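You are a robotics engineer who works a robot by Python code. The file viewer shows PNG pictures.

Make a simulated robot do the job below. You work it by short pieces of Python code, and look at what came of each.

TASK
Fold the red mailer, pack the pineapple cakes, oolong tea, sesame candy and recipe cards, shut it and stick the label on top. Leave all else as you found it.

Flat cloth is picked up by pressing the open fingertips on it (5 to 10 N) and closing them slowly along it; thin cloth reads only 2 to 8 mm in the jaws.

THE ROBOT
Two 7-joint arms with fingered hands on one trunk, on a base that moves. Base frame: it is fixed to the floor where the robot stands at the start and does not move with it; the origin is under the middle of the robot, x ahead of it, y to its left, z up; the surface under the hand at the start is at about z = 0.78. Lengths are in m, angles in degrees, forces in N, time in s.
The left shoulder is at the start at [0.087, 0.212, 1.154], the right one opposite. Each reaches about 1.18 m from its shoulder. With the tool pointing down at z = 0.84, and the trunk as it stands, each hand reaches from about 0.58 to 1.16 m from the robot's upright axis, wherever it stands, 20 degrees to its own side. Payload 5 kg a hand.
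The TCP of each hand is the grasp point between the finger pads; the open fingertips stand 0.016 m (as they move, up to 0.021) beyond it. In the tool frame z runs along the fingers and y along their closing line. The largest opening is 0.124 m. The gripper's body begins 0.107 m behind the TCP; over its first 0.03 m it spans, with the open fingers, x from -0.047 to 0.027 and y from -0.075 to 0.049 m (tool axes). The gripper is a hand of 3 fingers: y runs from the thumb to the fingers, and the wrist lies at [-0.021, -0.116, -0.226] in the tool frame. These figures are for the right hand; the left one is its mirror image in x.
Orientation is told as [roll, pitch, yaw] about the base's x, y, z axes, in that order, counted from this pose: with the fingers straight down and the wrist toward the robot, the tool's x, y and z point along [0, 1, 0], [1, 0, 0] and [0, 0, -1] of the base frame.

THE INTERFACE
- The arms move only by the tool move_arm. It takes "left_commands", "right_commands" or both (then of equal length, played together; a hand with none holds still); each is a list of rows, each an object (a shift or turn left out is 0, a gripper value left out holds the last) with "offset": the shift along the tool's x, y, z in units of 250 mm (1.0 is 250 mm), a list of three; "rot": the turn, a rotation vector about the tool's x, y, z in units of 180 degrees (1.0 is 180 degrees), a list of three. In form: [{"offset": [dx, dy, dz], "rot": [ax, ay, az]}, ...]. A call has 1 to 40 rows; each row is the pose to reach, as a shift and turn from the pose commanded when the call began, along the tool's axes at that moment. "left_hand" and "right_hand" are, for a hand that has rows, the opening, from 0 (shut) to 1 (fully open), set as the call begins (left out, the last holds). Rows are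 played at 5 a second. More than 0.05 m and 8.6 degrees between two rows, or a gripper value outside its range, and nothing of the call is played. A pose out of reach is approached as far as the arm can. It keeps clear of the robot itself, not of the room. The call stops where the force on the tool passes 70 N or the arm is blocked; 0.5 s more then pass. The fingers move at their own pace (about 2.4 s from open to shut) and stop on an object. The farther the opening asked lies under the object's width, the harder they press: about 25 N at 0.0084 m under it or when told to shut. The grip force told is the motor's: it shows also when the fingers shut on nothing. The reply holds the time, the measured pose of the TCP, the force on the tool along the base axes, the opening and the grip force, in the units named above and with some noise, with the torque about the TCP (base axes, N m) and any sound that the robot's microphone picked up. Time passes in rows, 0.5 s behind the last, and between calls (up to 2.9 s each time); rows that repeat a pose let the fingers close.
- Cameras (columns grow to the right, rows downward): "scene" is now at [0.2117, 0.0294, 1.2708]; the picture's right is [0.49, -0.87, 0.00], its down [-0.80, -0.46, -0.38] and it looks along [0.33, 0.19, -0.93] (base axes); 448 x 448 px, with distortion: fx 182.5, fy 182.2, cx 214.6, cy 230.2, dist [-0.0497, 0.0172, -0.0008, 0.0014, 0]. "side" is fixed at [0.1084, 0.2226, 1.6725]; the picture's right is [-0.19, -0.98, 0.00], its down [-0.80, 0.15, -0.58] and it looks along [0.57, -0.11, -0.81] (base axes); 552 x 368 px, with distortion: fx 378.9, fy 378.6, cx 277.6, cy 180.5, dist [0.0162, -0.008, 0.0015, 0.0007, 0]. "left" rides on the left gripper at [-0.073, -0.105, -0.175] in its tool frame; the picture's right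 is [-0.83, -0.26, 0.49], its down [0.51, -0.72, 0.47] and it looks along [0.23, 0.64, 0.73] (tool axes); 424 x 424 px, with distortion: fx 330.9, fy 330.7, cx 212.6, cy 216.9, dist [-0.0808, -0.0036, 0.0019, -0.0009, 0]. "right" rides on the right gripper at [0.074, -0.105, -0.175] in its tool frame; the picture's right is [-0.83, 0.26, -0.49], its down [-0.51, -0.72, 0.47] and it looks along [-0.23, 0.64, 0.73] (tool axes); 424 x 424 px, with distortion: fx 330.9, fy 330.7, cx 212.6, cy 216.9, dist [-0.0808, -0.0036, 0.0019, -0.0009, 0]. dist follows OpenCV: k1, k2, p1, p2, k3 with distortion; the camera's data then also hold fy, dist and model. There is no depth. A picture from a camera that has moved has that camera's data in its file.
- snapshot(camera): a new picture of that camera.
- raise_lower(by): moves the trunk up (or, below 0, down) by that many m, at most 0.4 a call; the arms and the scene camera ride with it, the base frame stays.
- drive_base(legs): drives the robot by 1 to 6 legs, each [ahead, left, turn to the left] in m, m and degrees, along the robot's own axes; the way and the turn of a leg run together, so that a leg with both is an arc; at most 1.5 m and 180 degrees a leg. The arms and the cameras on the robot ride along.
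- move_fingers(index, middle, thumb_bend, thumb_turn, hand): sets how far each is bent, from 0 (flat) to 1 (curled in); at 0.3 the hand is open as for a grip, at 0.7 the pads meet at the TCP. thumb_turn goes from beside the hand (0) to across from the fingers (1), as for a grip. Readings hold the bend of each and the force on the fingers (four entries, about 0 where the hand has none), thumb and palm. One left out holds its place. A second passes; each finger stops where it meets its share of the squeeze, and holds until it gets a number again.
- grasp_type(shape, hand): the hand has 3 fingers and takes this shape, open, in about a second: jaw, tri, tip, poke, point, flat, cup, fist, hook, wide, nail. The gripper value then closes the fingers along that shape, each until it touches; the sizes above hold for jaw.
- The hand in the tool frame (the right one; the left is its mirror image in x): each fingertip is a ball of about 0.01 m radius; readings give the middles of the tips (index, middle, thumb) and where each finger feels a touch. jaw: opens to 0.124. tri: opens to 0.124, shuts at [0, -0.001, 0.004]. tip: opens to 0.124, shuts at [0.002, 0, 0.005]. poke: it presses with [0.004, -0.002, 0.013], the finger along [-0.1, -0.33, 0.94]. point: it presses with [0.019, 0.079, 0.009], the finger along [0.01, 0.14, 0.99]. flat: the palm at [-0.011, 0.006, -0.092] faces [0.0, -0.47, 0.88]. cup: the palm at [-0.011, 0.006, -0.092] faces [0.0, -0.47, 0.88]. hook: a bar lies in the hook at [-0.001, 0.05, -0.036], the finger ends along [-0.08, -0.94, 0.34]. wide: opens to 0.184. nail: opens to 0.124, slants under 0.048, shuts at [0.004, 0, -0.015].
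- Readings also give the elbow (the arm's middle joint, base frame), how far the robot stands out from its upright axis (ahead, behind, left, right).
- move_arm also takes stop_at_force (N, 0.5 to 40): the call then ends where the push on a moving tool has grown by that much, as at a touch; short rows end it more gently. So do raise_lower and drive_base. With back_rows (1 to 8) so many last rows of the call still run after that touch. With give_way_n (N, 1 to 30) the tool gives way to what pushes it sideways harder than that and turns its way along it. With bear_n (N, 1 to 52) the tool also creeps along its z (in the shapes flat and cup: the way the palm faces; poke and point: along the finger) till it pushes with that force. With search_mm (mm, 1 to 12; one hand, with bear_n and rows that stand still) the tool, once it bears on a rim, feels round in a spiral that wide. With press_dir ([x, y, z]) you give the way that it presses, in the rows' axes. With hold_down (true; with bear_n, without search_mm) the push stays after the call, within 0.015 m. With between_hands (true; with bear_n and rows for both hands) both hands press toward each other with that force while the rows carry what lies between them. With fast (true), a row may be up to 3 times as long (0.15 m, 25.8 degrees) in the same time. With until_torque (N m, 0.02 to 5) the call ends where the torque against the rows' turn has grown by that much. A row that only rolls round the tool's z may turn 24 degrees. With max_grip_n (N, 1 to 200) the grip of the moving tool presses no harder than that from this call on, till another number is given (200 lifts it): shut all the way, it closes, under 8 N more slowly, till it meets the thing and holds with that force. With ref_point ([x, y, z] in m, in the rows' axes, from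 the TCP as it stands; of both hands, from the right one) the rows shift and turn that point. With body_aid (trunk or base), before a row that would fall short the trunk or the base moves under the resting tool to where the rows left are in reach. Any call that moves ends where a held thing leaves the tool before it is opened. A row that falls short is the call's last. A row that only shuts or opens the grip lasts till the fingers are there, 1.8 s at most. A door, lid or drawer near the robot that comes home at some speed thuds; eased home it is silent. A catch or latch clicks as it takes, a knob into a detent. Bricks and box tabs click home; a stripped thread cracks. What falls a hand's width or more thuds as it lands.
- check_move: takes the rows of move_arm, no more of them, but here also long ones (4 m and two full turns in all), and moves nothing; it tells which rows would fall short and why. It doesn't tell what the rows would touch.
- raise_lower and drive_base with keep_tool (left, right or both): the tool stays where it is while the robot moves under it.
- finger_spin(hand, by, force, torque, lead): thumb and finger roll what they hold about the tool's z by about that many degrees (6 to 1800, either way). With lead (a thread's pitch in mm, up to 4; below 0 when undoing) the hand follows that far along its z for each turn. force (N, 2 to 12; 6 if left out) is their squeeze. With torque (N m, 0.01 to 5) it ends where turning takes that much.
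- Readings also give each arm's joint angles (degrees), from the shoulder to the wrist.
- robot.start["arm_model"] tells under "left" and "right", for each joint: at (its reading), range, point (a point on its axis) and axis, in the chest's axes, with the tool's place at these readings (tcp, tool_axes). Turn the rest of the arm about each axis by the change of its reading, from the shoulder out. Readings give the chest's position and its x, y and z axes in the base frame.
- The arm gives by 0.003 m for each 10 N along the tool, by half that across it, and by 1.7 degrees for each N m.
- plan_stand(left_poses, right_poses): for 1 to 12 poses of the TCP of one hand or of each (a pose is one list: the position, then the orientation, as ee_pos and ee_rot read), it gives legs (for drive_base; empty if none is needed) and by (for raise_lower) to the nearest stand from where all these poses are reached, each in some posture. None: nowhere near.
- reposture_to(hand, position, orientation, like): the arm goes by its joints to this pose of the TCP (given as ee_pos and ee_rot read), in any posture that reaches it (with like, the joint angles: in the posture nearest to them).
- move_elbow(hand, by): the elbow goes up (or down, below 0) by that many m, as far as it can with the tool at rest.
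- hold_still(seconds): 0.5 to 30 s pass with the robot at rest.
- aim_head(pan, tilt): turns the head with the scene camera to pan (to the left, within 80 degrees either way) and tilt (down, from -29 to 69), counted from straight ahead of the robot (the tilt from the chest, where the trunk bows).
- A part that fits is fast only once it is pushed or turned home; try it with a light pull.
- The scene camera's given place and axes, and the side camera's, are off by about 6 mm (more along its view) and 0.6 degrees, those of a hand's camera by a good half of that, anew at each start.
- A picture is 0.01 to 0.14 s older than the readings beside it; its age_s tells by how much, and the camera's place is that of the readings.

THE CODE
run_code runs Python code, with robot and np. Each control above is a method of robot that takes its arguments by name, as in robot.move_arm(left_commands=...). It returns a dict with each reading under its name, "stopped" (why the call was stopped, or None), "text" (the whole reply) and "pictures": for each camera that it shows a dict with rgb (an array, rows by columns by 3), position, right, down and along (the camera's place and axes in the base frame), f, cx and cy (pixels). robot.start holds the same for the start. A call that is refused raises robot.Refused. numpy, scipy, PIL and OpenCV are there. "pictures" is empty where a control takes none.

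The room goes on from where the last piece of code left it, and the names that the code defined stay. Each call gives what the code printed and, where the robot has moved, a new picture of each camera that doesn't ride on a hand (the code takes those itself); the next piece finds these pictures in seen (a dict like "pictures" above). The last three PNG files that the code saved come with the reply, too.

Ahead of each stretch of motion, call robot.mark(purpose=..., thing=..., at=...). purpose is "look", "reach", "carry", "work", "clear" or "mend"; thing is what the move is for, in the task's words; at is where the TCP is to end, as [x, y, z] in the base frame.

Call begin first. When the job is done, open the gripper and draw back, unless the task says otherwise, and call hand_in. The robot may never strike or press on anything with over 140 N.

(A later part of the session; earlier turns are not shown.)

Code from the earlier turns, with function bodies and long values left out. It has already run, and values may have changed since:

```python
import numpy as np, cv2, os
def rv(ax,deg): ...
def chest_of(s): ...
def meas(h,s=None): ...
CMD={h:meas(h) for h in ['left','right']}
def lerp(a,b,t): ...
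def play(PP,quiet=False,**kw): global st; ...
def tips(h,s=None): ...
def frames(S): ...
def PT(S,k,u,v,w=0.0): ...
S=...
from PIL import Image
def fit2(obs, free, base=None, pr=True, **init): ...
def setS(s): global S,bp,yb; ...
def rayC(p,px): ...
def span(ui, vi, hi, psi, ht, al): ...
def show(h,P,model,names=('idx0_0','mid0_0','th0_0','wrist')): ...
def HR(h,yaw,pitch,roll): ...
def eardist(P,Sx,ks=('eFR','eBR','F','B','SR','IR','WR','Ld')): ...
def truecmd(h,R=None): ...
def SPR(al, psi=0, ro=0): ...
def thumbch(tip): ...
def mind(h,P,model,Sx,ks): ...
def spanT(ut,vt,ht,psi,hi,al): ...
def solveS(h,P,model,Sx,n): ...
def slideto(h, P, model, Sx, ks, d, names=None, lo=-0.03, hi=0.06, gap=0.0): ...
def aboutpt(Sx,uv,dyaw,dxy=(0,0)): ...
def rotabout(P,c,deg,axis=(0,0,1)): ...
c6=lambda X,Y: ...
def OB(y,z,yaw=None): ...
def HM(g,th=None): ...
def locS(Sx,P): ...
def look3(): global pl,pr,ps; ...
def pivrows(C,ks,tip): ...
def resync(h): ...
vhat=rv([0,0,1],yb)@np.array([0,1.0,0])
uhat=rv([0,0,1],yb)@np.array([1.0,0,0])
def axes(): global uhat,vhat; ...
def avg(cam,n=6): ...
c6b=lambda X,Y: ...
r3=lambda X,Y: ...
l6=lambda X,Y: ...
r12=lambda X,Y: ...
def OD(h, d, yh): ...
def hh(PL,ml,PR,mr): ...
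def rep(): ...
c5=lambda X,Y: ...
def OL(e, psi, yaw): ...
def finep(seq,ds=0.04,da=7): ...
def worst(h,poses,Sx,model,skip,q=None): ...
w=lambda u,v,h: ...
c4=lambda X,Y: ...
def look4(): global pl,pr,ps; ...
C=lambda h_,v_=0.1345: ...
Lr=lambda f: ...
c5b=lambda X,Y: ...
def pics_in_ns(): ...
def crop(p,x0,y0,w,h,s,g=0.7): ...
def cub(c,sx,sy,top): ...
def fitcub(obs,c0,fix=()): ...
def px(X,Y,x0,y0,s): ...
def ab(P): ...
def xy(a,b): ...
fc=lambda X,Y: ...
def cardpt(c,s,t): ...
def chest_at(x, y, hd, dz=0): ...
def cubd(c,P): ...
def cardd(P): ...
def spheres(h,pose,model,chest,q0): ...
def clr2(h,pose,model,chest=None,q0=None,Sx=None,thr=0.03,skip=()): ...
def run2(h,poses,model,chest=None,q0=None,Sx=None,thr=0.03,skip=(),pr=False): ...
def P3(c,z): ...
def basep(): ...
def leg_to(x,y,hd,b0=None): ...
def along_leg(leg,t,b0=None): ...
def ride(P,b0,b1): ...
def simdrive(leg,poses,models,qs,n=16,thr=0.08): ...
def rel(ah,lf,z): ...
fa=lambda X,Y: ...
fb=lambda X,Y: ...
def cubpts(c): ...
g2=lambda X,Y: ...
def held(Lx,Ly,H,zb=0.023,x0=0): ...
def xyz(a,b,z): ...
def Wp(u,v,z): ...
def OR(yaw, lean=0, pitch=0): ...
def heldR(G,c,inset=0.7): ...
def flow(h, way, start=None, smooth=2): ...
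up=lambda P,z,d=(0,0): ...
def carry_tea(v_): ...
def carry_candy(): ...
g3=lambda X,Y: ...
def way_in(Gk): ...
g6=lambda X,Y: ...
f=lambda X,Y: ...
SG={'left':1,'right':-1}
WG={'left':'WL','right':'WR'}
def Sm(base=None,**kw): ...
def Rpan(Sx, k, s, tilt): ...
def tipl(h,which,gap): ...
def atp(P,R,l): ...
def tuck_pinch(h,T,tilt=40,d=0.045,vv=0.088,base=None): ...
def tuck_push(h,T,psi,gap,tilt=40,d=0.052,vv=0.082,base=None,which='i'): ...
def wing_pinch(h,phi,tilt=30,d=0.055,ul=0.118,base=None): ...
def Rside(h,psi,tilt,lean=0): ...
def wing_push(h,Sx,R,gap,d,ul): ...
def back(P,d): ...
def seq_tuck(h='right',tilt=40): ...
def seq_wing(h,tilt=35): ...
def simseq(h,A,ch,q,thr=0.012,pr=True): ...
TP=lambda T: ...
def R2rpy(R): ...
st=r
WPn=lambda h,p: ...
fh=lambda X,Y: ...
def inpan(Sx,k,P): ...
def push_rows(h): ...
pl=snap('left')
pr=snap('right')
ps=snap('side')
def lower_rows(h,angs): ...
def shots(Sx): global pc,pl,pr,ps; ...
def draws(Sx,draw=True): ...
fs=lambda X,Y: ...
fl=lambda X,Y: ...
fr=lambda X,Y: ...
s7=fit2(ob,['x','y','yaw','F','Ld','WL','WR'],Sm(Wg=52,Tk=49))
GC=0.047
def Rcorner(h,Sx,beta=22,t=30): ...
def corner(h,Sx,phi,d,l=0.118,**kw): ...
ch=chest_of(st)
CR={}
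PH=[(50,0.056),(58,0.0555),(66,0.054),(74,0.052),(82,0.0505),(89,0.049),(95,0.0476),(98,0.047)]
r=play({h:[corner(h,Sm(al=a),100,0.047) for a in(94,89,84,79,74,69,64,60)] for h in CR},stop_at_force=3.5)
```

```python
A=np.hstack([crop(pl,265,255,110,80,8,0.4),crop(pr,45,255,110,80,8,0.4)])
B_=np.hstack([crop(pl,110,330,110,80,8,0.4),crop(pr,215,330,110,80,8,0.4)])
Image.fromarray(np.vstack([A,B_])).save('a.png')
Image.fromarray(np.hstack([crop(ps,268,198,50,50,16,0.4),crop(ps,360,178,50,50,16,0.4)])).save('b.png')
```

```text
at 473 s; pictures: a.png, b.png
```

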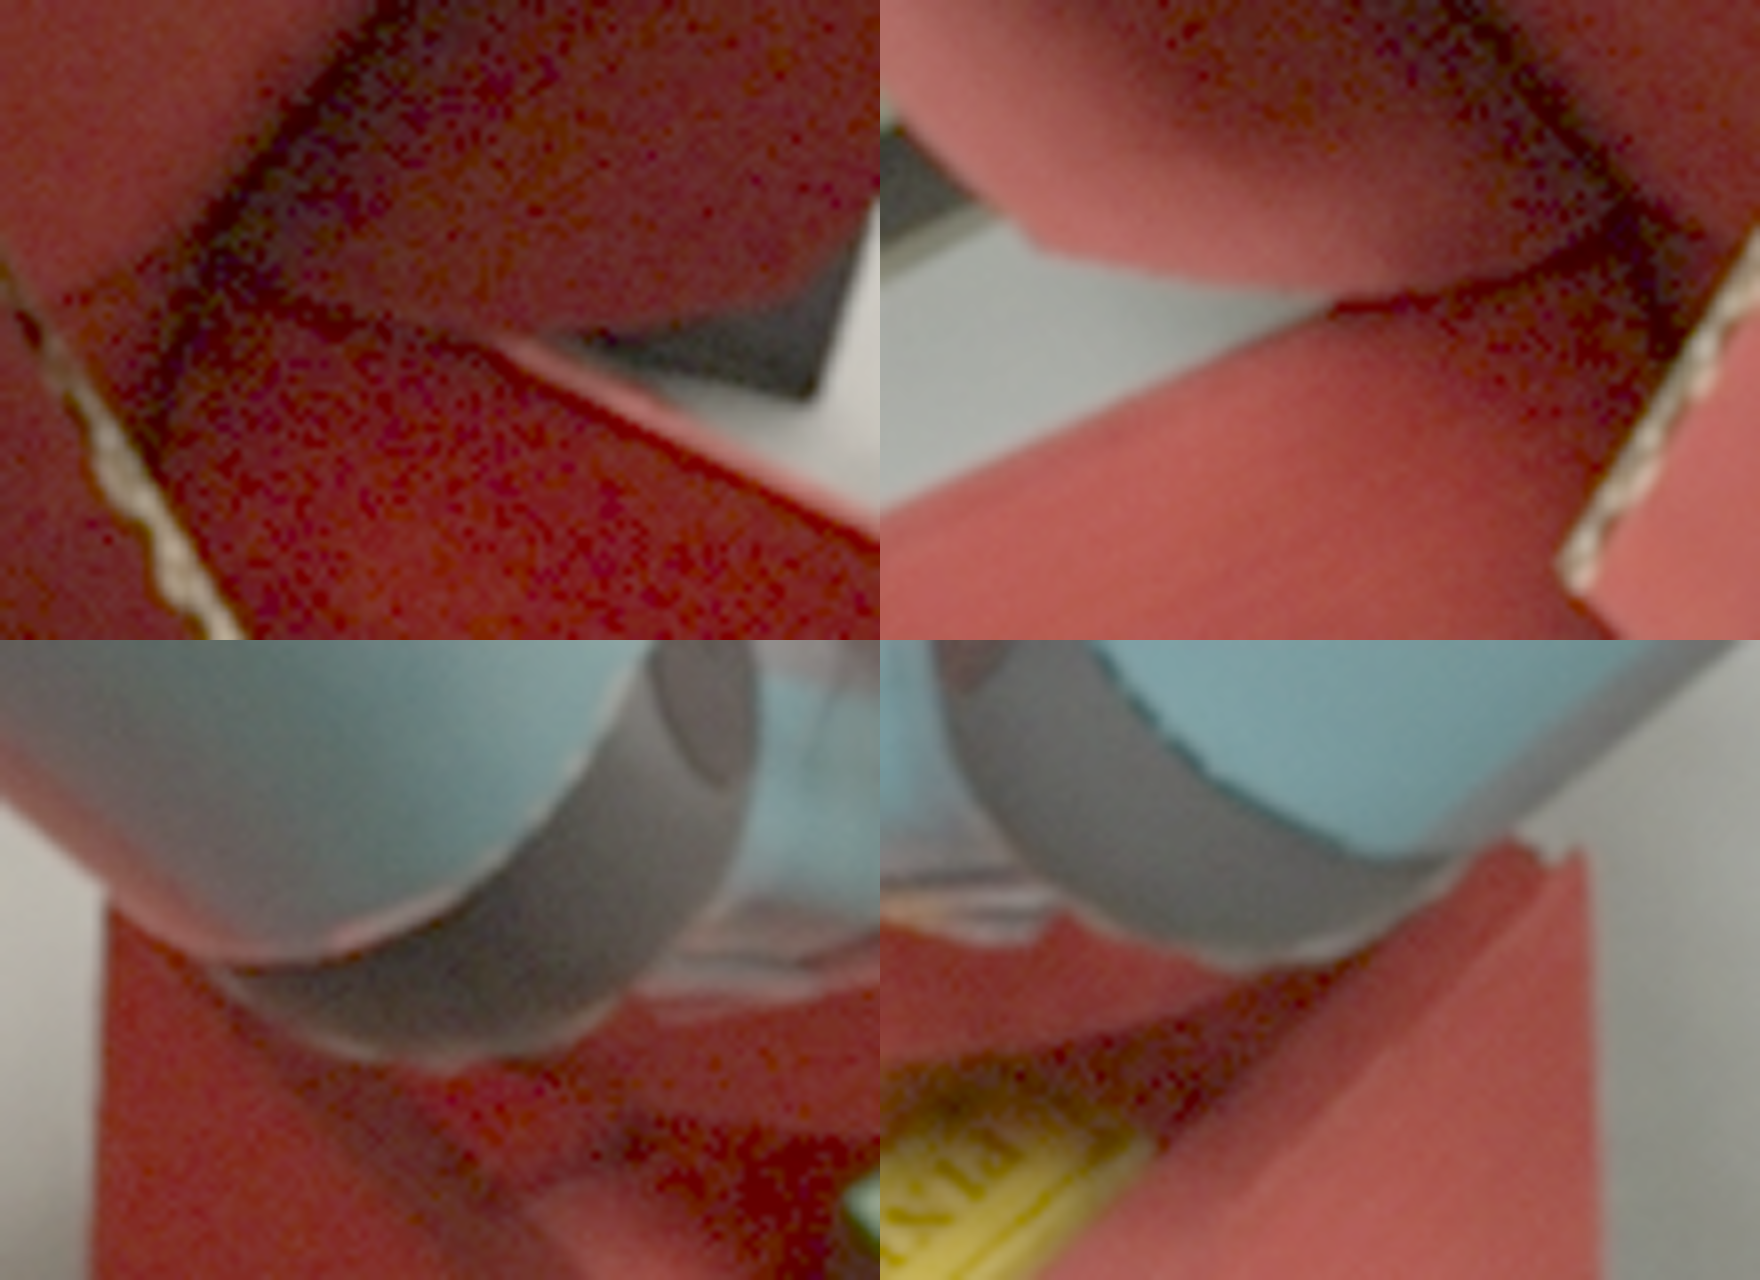

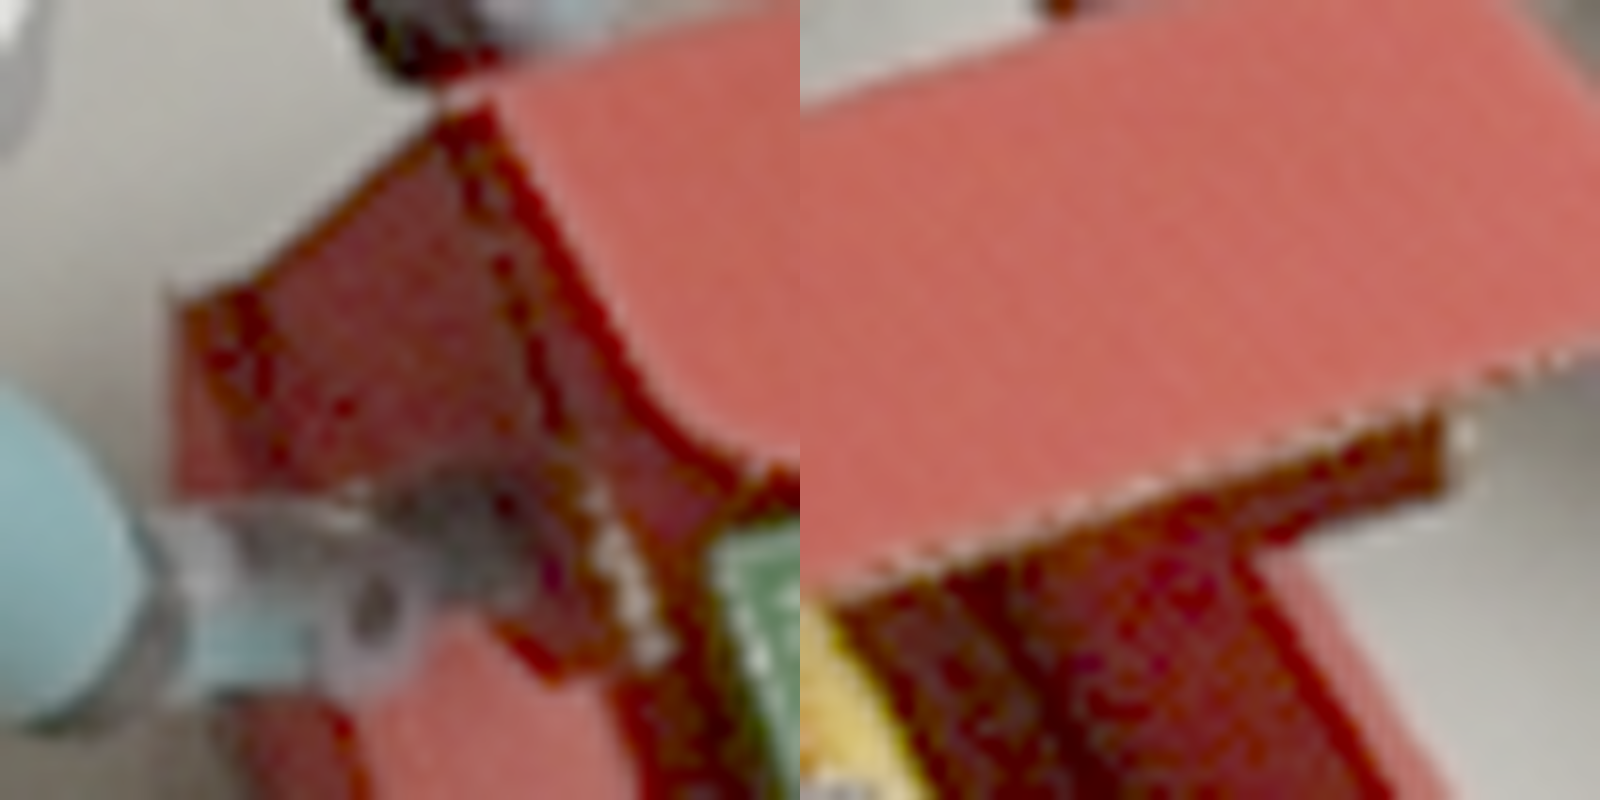

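```python
robot.mark(purpose='work',thing='red mailer: lower the lid, wings inside',at=corner('right',Sm(al=31),98,0.047)[0].round(3).tolist())
r=play({h:[corner(h,Sm(al=a),p,0.047) for a,p in((56,100),(51,100),(46,100),(41,99),(37,98),(34,96),(31,94))] for h in CR},stop_at_force=4.5); print(r.get('left_touch'),r.get('right_touch'))
shots(Sm(Wg=92,al=34,Tk=48))
```

```text
t 475.9 stopped: None
left pos [0.4689, 0.1053, 0.9148] rot [-28.2, -52.7, -29.4] F [0.4, 2.2, 0.3] T [0.07, 0.07, -0.05] gap 0.0449 gf 0.0 ff [0.3, 0.1, 0.0, 0.0, 1.5, 0.0] 
   q [19.9, 25.3, -7.7, 95.4, 114.0, -48.5, -67.0] elbow [-0.1034, 0.3286, 0.9165]
right pos [0.5032, -0.1298, 0.9135] rot [28.1, -53.0, 46.2] F [1.0, -0.8, 1.0] T [-0.01, 0.05, -0.01] gap 0.0481 gf 0.1 ff [1.5, 0.1, 0.0, 0.0, 1.2, 0.0] 
   q [24.1, 28.5, -14.0, 91.9, 120.3, -48.6, -70.5] elbow [0.0204, -0.5062, 0.9309]
  >> left joints allow a turn about the tool's z of: [140.0, -30.0]
  >> right joints allow a turn about the tool's z of: [30.0, -130.0]
[[-0.0106, 0.0234, 0.0078], None, [-0.0043, -0.0361, 0.0142]] [[0.0116, 0.0241, 0.0071], None, [0.0039, -0.0352, 0.0142]]
at 476 s; pictures: scene, side, a.png, b.png, c.png
```

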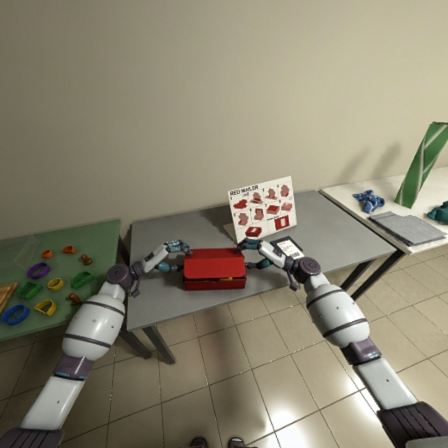

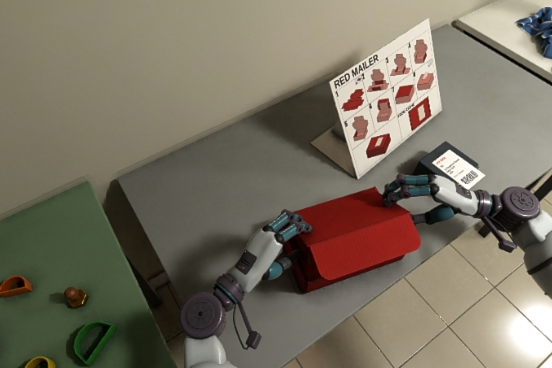

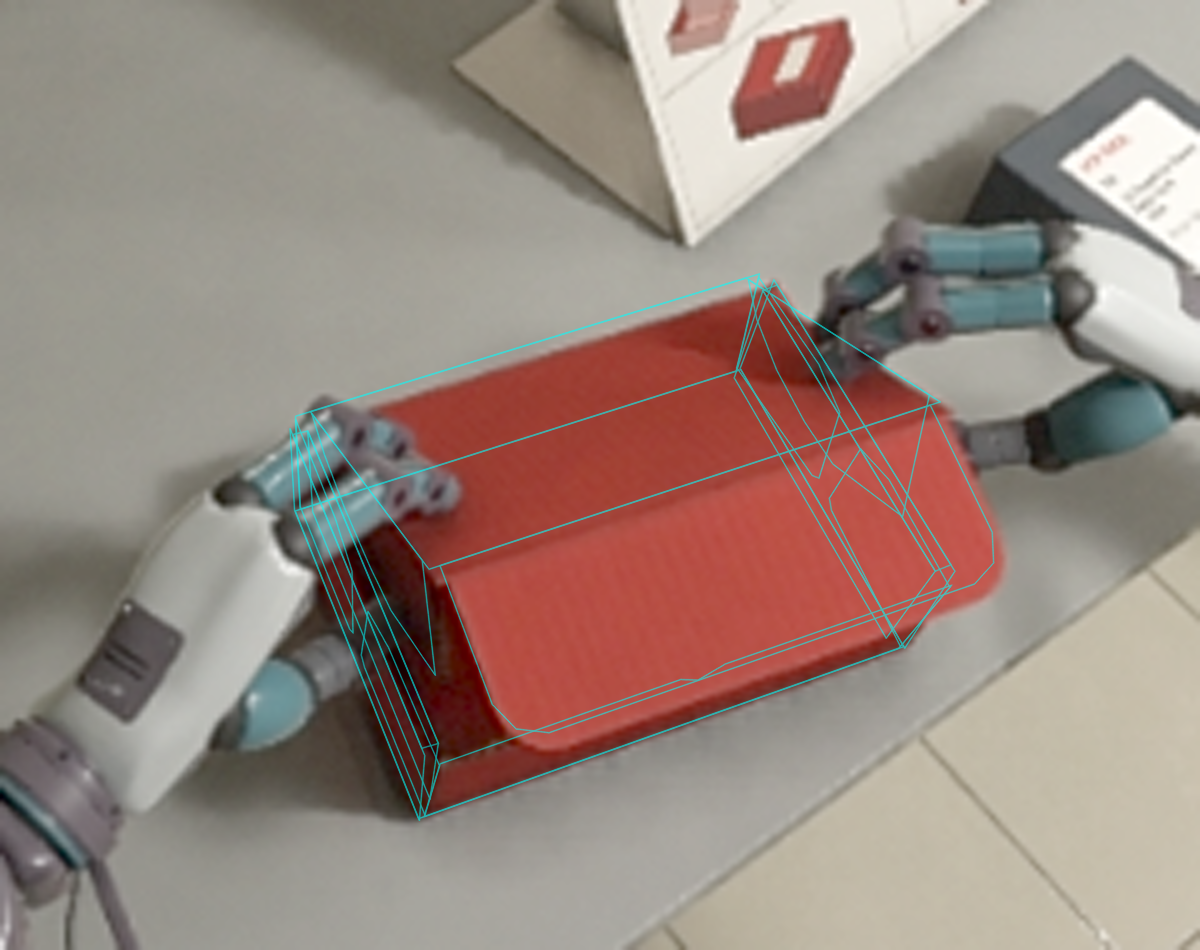

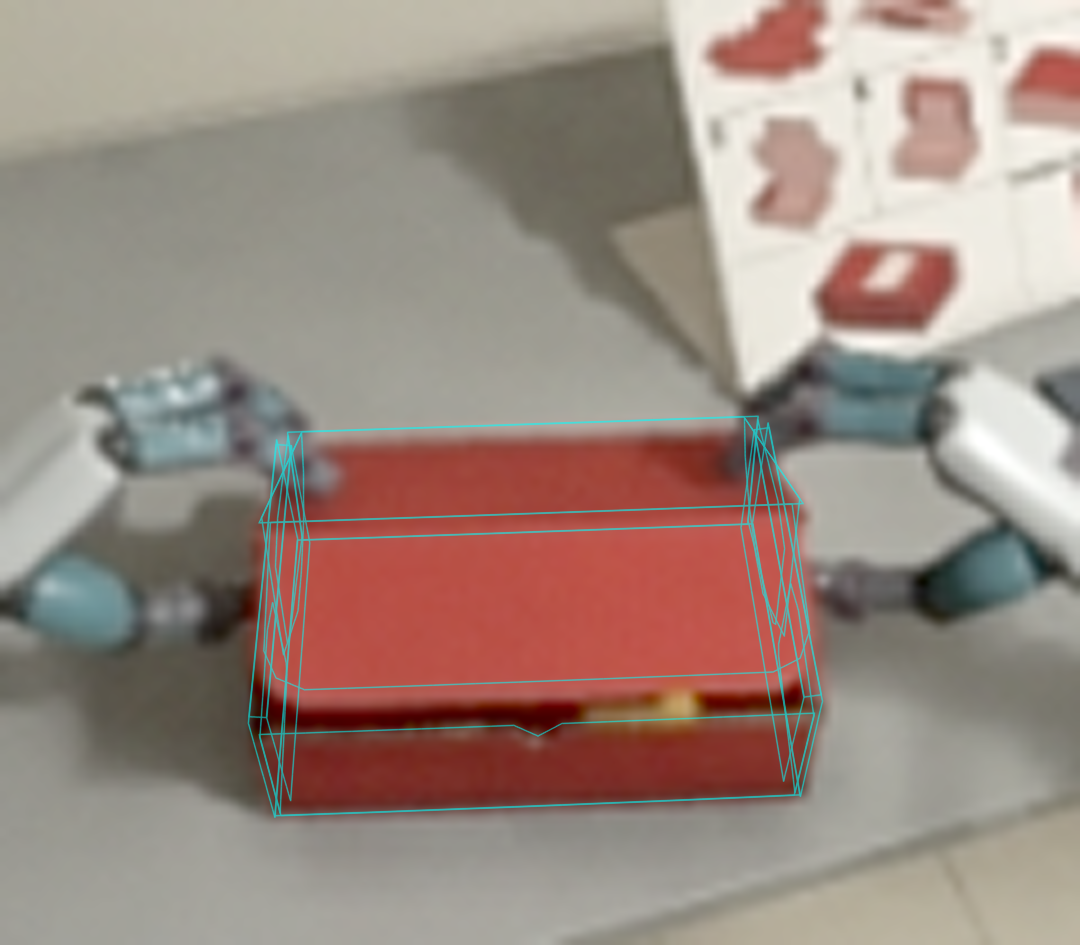

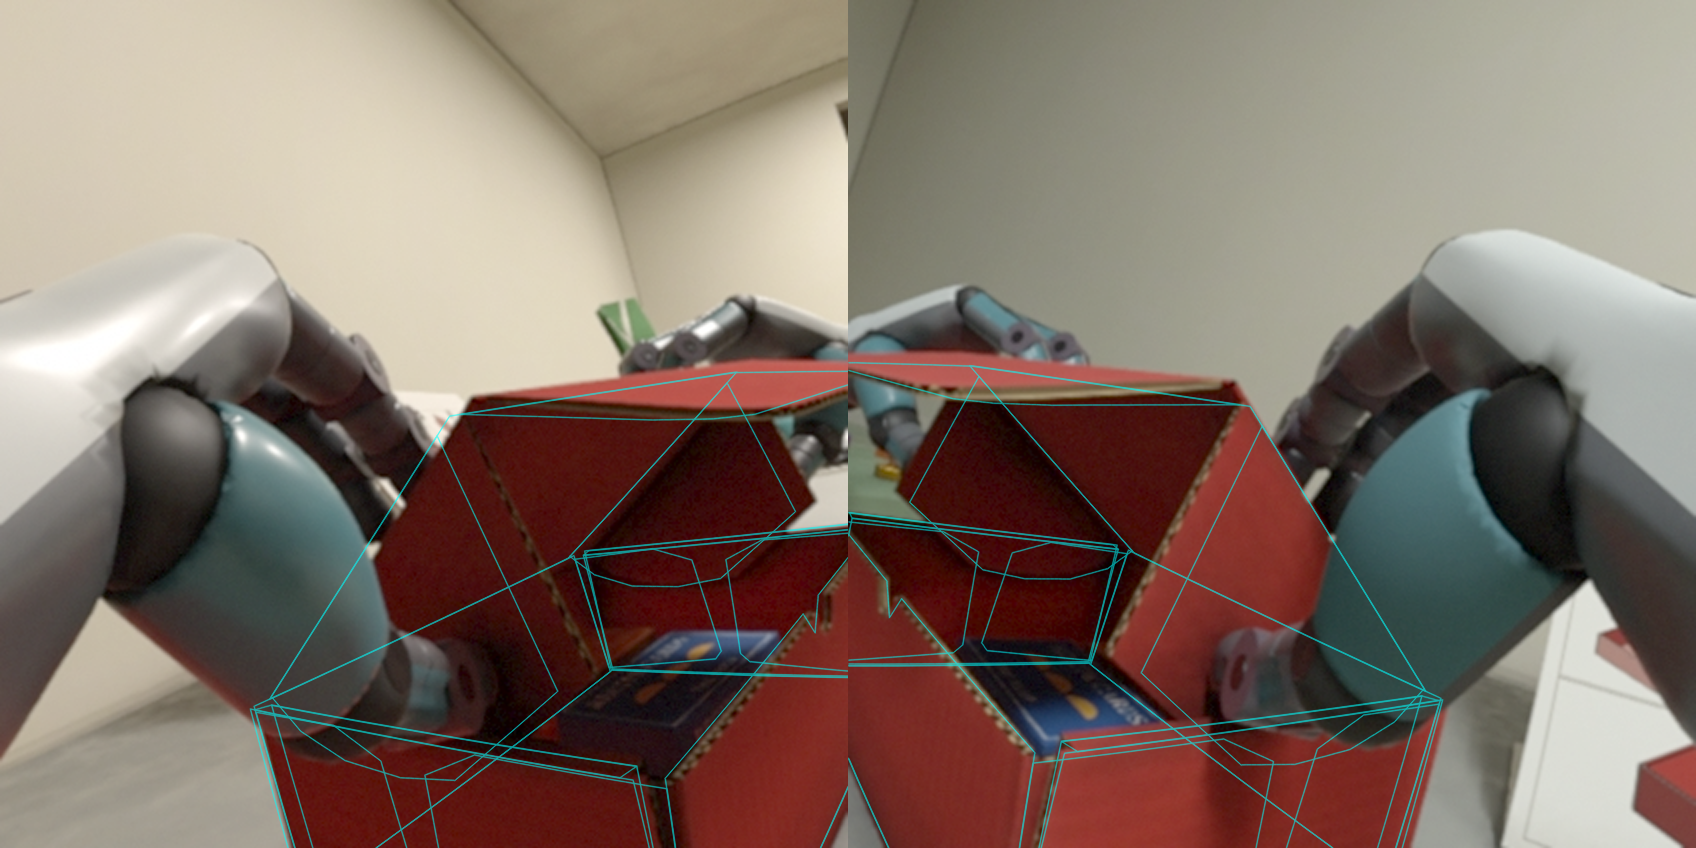

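```python
ob=[(ps,fs(433,575),'Ld',0.339,0.1195),(ps,fs(948,410),'Ld',0.339,-0.1195),(ps,fs(762,291),'Ld',0.1696,-0.1195),(ps,fs(418,818),'base',-0.0866,0.1302),(ps,fs(560,752),'Tk',0.4155,0.097),(ps,fs(972,601),'Tk',0.4155,-0.097),
 (pl,fl(470,399),'Ld',0.339,0.1195),(pl,fl(816,497),'WR',0.305,-0.1935),(pl,fl(597,680),'WL',0.305,0.1935),(pl,fl(670,780),'F',-0.1696,0.1273),(pl,fl(818,628),'F',-0.1586,0),
 (pr,fr(1238,384),'Ld',0.339,-0.1195),(pr,fr(897,492),'WL',0.305,0.1935),(pr,fr(1108,652),'WR',0.305,-0.1935),(pr,fr(1036,757),'F',-0.1696,-0.1273),(pr,fr(890,615),'F',-0.1586,0)]
s8=fit2(ob,['x','y','yaw','F','B','Ld','WL','WR','Tk'],Sm(Wg=94,al=34,Tk=48)); print('alpha',180-s8['B']-s8['Ld'])
for h in('left','right'): print(h,[(inpan(s8,'Ld',p)-[0.1696,SG[h]*0.1195,0]).round(4).tolist() for p in tips(h)])
draws(s8)
```

```text
{'x': 0.5027, 'y': -0.0115, 'yaw': 8.3871, 'F': 85.0203, 'B': 92.7644, 'Ld': 51.6375, 'WL': 94.5253, 'WR': 95.3591, 'Tk': 60.5255} res [1.4, 1.1, 1.5, 0.2, -0.8, 0.4, 0.6, -0.4, -1.4, -0.8, 0.6, -0.3, 0.2, -2.3, -2.2, 2.0, -0.9, -5.4, -0.0, -2.4, -0.7, 1.6, -0.9, 0.7, -1.6, 0.1, 0.1, 0.4, -0.4, -0.5, -0.5, 1.9]
alpha 35.59809895405665
left [[0.1154, -0.0184, -0.0095], [0.0959, -0.0082, -0.0157], [0.1048, 0.01, 0.0509]]
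right [[0.1156, 0.0225, -0.0078], [0.0953, 0.011, -0.0146], [0.1048, -0.0086, 0.0524]]
at 476 s; pictures: a.png, b.png, c.png
```

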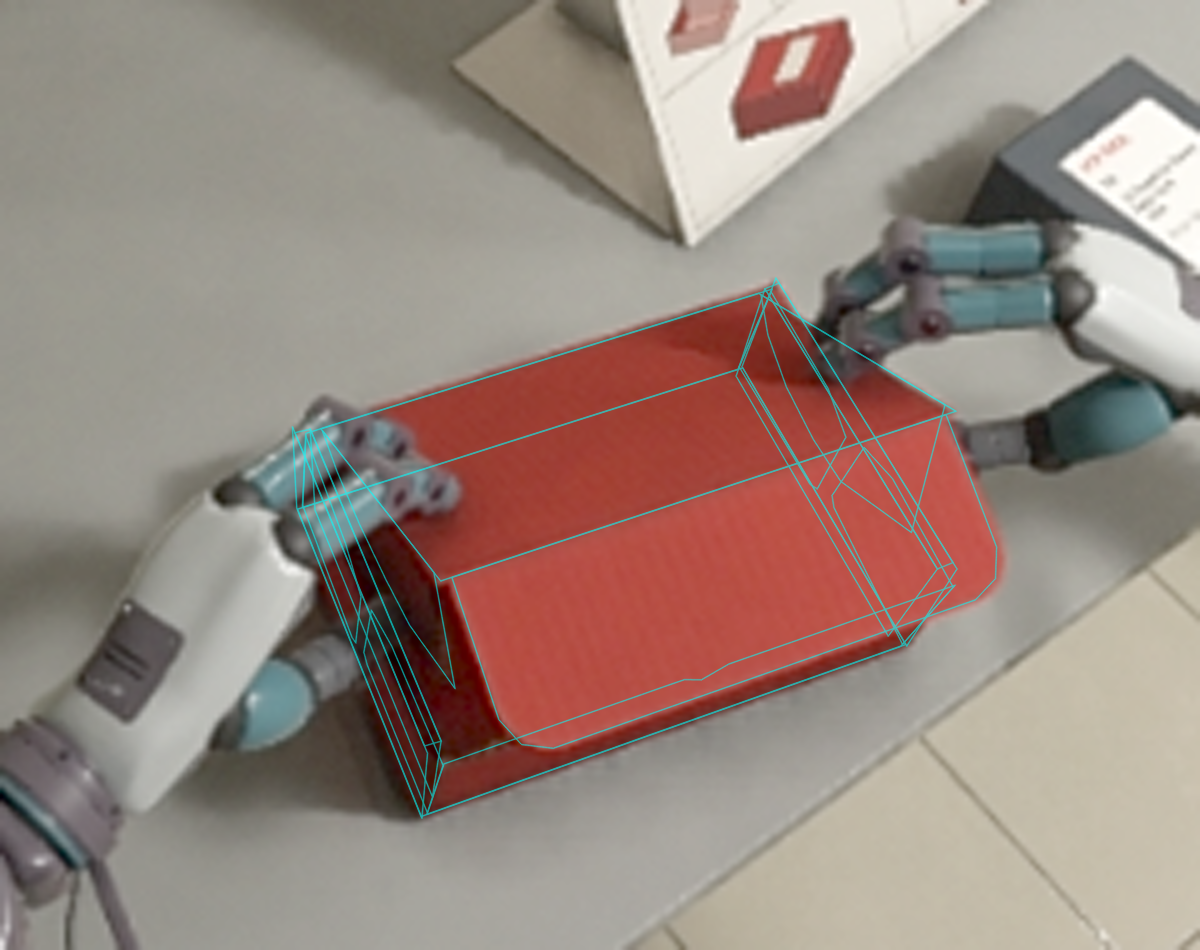

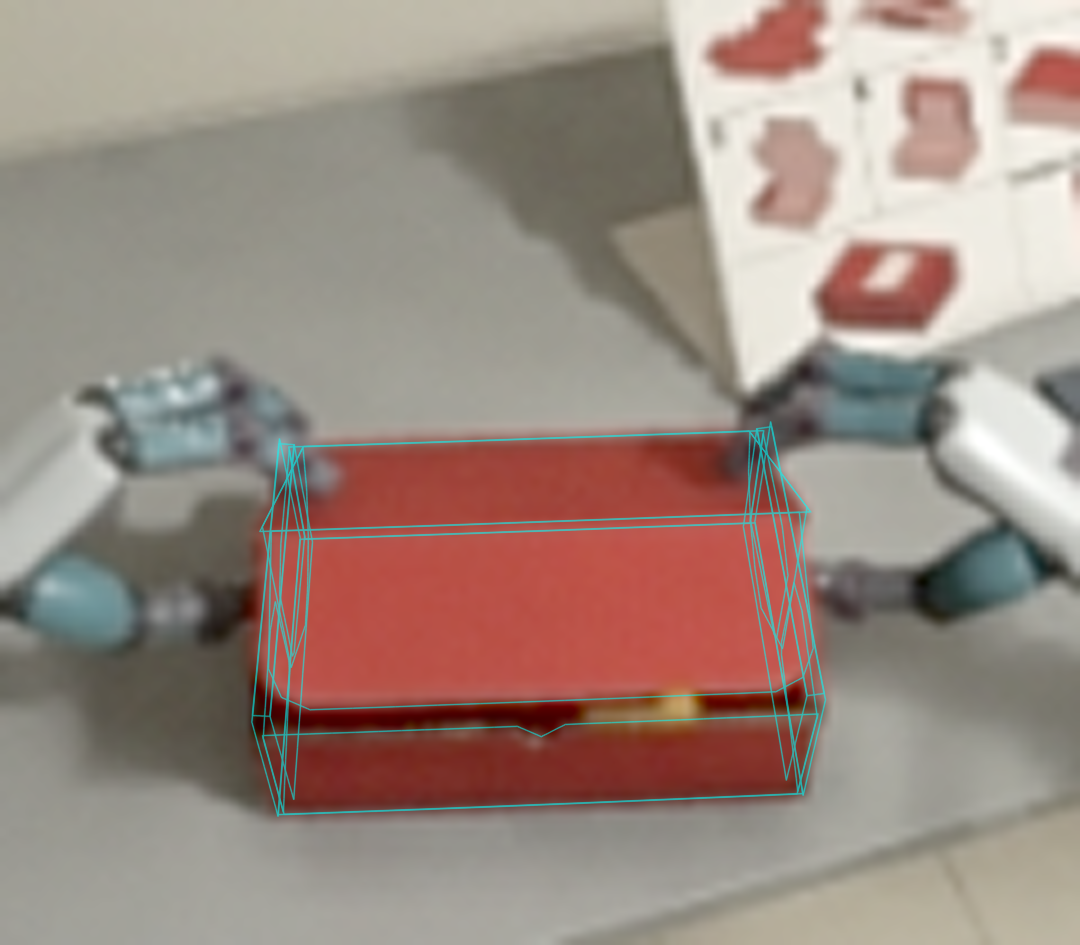

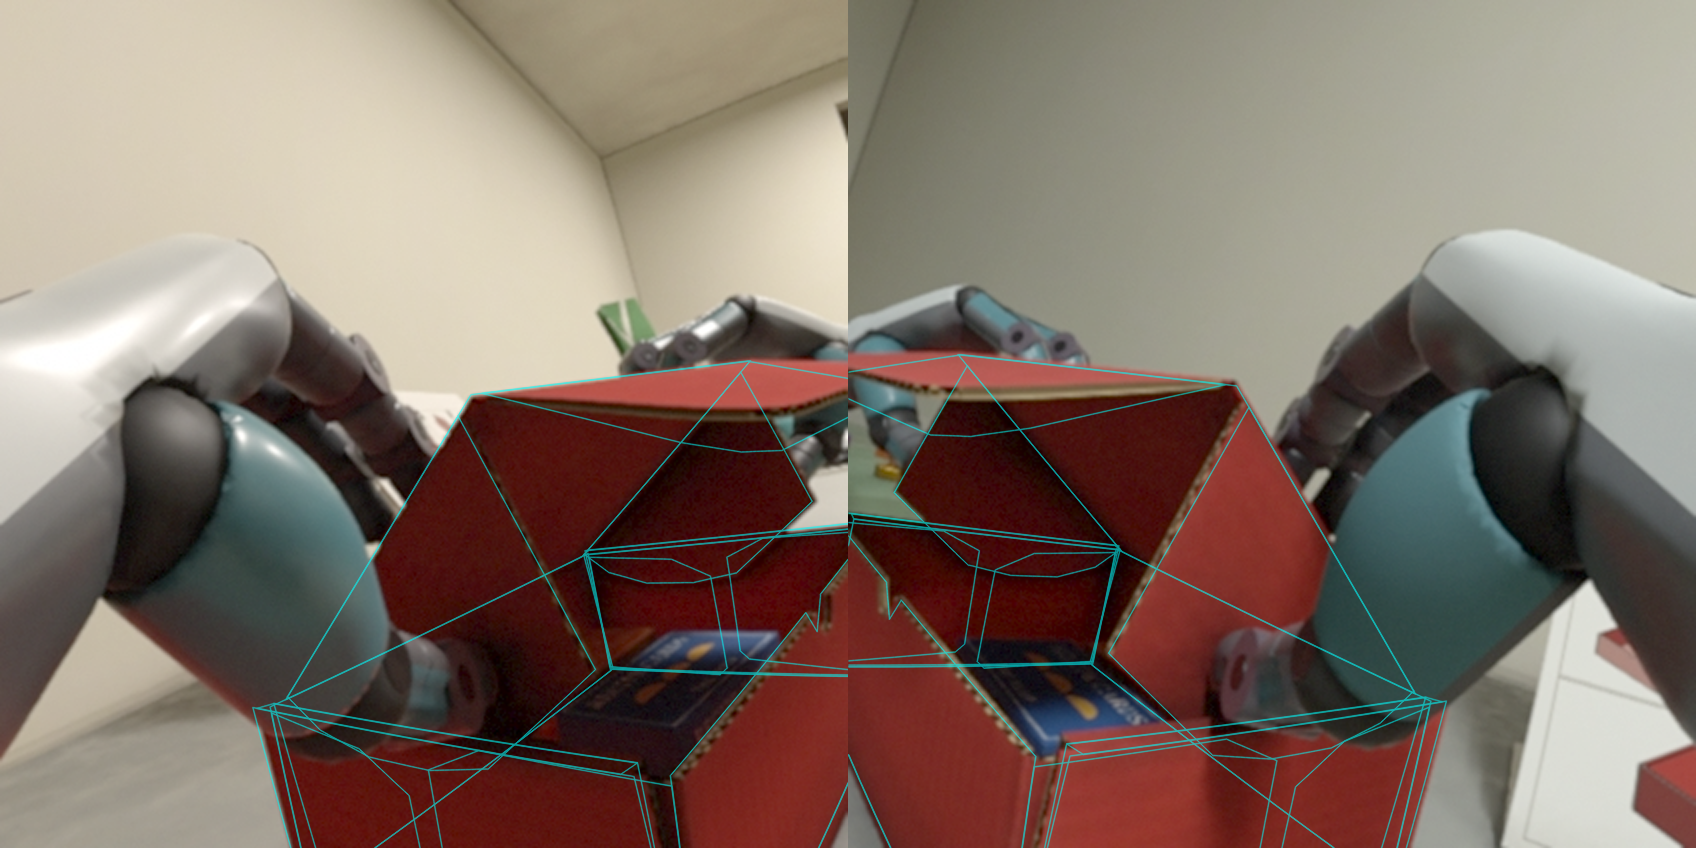

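```python
setS(dict(s8,Tk=50,WL=90,WR=90)); axes()
A0=180-S['B']-S['Ld']; Hh=PT(S,'Ld',0.1696,0); ch=chest_of(st)
print([(meas(h)[0]-CMD[h][0]).round(4) for h in('left','right')])
# left: roll up about the index tip
IL0=CMD['left'][0]+CMD['left'][1]@tipl('left','i',GC); lhat=frames(S)['Ld'][0][:,0]; nhat=-frames(S)['Ld'][0][:,2]; print((inpan(S,'Ld',IL0)-[0.1696,0.1195,0]).round(4))
def leftP(beta,al,dn_=0.0):
    R_=rv(lhat,-beta)@CMD0L[1]; I=IL0-vhat*0.009*np.radians(beta)+nhat*(0.001*beta/38-dn_); Q_=rv(vhat,-(A0-al))
    return atp(Hh+Q_@(I-Hh),Q_@R_,tipl('left','i',GC))
CMD0L=CMD['left']
P=leftP(38,A0); print([(inpan(S,'Ld',P[0]+P[1]@tipl('left',w,GC))-[0.1696,0.1195,0]).round(4).tolist() for w in 'imt'])
GT=0.053
def Rtuck(Sx,g=39.5,yaw=12):
    g=np.radians(g); n=np.array([0,0,-1.0]); l=np.array([1.0,0,0]); y=np.cos(g)*n-np.sin(g)*l; z=-np.sin(g)*n-np.cos(g)*l
    return rv([0,0,1],yaw)@frames(Sx)['Ld'][0]@np.column_stack([np.cross(y,z),y,z])
def tuckP(T,d,al=None,vv=-0.025,w=0.0115):
    Sx=Sm(Tk=T) if al is None else Sm(Tk=T,al=al)
    return atp(PT(Sx,'Tk',0.339+d,vv,-w),Rtuck(Sx),tipl('right','t',GT))
P=tuckP(108,0.042); print([(inpan(S,'Ld',P[0]+P[1]@tipl('right',w,GT))-[0.1696,0,0]).round(4).tolist() for w in 'imt'])
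P0=CMD['right']; k0=tuckP(36,0.054)
AR=flow('right',[((P0[0]-0.035*vhat+0.012*nhat,P0[1]),2),((P0[0]-0.05*vhat+[0,0,0.055]-0.02*uhat,lerp(P0,k0,0.3)[1]),0.025),((k0[0]-0.04*vhat+[0,0,0.025],lerp(P0,k0,0.85)[1]),0.035),(k0,0.02)])
AL=[leftP(b,A0) for b in(2,6,12,18,24,30,35,38)]; AL+=[AL[-1]]*(len(AR)-len(AL))
TH=[(46,0.053),(55,0.0515),(64,0.05),(73,0.0485),(82,0.047),(90,0.0455),(97,0.044),(103,0.043),(108,0.042)]
Q=simseq('right',[(P,S,GT) for P in AR],ch,np.array(st['right_joint angles']),thr=0.02); print(len(AR))
Q=simseq('right',[(tuckP(T,d),Sm(Tk=max(T,50)),GT) for T,d in TH],ch,Q[-1])
Q=simseq('right',[(tuckP(108,0.042,a),Sm(Tk=108,al=a),GT) for a in(32,28,24,21)],ch,Q[-1],thr=0.02)
Q=simseq('left',[(P,S,GC) for P in AL],ch,np.array(st['left_joint angles']))
Q=simseq('left',[(leftP(38,a),Sm(al=a,Tk=100),GC) for a in(30,24,18,12,6,0)],ch,Q[-1],thr=0.03)
print(min(hh(a,HM(GC),b,HM(GT)) for a,b in zip(AL,AR)),hh(AL[-1],HM(GC),tuckP(108,0.042),HM(GT)))
```

```text
[array([0.0003, 0.0007, 0.0012]), array([ 0.0001, -0.0002, -0.0001])]
[ 0.1166 -0.0198 -0.0083]
[[0.1166, -0.0258, -0.0093], [0.0953, -0.0206, -0.0215], [0.1047, 0.0347, 0.0186]]
[[0.1225, -0.0014, -0.0099], [0.1183, -0.0259, -0.0129], [0.1674, -0.025, 0.0435]]
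right q0 [ 24  30 -13  92 121 -50 -70] qe [ 34  22 -36 129   6 -85  32] maxstep [ 3  7  7  6 28 13 30] j6 [-50, -34, -36, -70, -85] j7max 70.0 {'eFR': ('th0_0', 0.018, 0), 'Ld': ('idx0_0', 0.006, 0), 'WR': ('idx0_0', 0.007, 0), 'SR': ('th0_0', 0.014, 0), 'TR': ('th0_0', 0.014, 0), 'IR': ('th0_0', 0.02, 0), 'Tk': ('th0_0', 0.008, 7)}
13
right q0 [ 34  22 -36 129   5 -83  32] qe [ 33  22 -37 122   5 -77  32] maxstep [0 0 0 1 0 1 0] j6 [-83, -80, -78] j7max 32.0 {'Tk': ('th0_0', 0.0, 1), 'Ld': ('idx0_0', -0.004, 5)}
right q0 [ 31  23 -37 123   1 -72  33] qe [ 22  24 -37 123 -12 -56  38] maxstep [3 1 0 0 5 6 2] j6 [-72, -56] j7max 38.0 {'Ld': ('idx0_0', -0.001, 0), 'Tk': ('th0_0', 0.0, 0), 'F': ('th0_0', 0.009, 3)}
left q0 [ 21  26  -9  95 113 -49 -66] qe [ 41  37 -26  93  98 -66 -56] maxstep [4 3 3 0 2 3 2] j6 [-49, -55, -64, -66, -66] j7max 66.0 {'eFL': ('th0_0', 0.011, 0), 'Ld': ('idx0_0', -0.003, 0), 'WL': ('th0_0', 0.001, 0), 'SL': ('th0_0', 0.008, 0), 'TL': ('th0_0', 0.008, 0), 'IL': ('th0_0', 0.01, 0)}
left q0 [ 38  38 -25  96  97 -63 -61] qe [ 23  34 -18 101  97 -50 -96] maxstep [3 1 2 2 1 3 9] j6 [-63, -54] j7max 96.0 {'Ld': ('idx0_0', -0.002, 0), 'WL': ('idx0_0', 0.016, 0), 'SL': ('th0_0', 0.011, 3), 'TL': ('th0_0', 0.011, 3), 'eFL': ('th0_0', 0.014, 4), 'IL': ('th0_0', 0.019, 3), 'eBL': ('th0_0', 0.024, 5)}
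(0.066, 'idx1_5', 'idx0_4') (0.057, 'idx1_4', 'idx1_5')
at 476 s; pictures: none, as the robot has not moved
```

```python
GT=0.055
def Rtuck(Sx,g=37,yaw=12):
    g=np.radians(g); n=np.array([0,0,-1.0]); l=np.array([1.0,0,0]); y=np.cos(g)*n-np.sin(g)*l; z=-np.sin(g)*n-np.cos(g)*l
    return rv([0,0,1],yaw)@frames(Sx)['Ld'][0]@np.column_stack([np.cross(y,z),y,z])
k0=tuckP(36,0.054)
AR=flow('right',[((P0[0]-0.035*vhat+0.012*nhat,P0[1]),2),((P0[0]-0.05*vhat+[0,0,0.055]-0.02*uhat,lerp(P0,k0,0.3)[1]),4),((k0[0]-0.04*vhat+[0,0,0.025],lerp(P0,k0,0.85)[1]),7),(k0,3)])
AR+=[tuckP(T,d) for T,d in TH]
AL=[leftP(b,A0) for b in(2,6,12,18,24,30,35,38)]; AL+=[AL[-1]]*(len(AR)-len(AL))
Q=simseq('right',[(P,S,GT) for P in AR[:16]],ch,np.array(st['right_joint angles']),thr=0.02)
robot.mark(purpose='work',thing='red mailer: swing the tuck flap in',at=AR[-1][0].round(3).tolist())
r=play({'left':AL,'right':AR},right_hand=GT/0.124); print(r.get('left_touch'),r.get('right_touch'))
shots(Sm(Tk=108))
```

```text
right q0 [ 25  30 -13  91 121 -50 -70] qe [ 32  20 -34 130   3 -82  30] maxstep [ 3  6  6  5 20  9 22] j6 [-50, -39, -20, -46, -70, -82] j7max 70.0 {'eFR': ('th0_0', 0.017, 0), 'Ld': ('idx0_0', 0.007, 0), 'WR': ('idx0_0', 0.008, 0), 'SR': ('th0_0', 0.013, 0), 'TR': ('th0_0', 0.013, 0), 'IR': ('th0_0', 0.019, 0), 'Tk': ('th0_0', 0.006, 9)}
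t 481.4 stopped: None
left pos [0.4794, 0.1116, 0.9282] rot [-6.3, -26.7, -66.6] F [1.2, 0.3, 0.7] T [-0.02, 0.02, 0.06] gap 0.0463 gf 0.0 ff [0.6, 0.1, 0.0, 0.1, 0.1, 0.0] 
   q [40.9, 36.7, -25.7, 93.0, 98.1, -66.2, -55.9] elbow [0.0154, 0.4176, 1.0087]
right pos [0.4615, -0.0352, 0.9417] rot [0.1, -17.0, 20.4] F [-2.8, -1.6, 2.7] T [-0.04, 0.11, -0.01] gap 0.0556 gf 0.2 ff [0.1, 0.0, 0.0, 0.0, 3.8, 0.0] 
   q [31.0, 19.9, -34.5, 122.7, 2.4, -75.1, 29.6] elbow [0.0617, -0.4256, 0.9147]
  >> left joints allow a turn about the tool's z of: [140.0, -140.0]
  >> right joints allow a turn about the tool's z of: [110.0, -270.0]
[[-0.0144, 0.0354, 0.0159], None, None] [None, None, [-0.0012, -0.0345, 0.0109]]
at 481 s; pictures: scene, side, a.png, b.png, c.png
```

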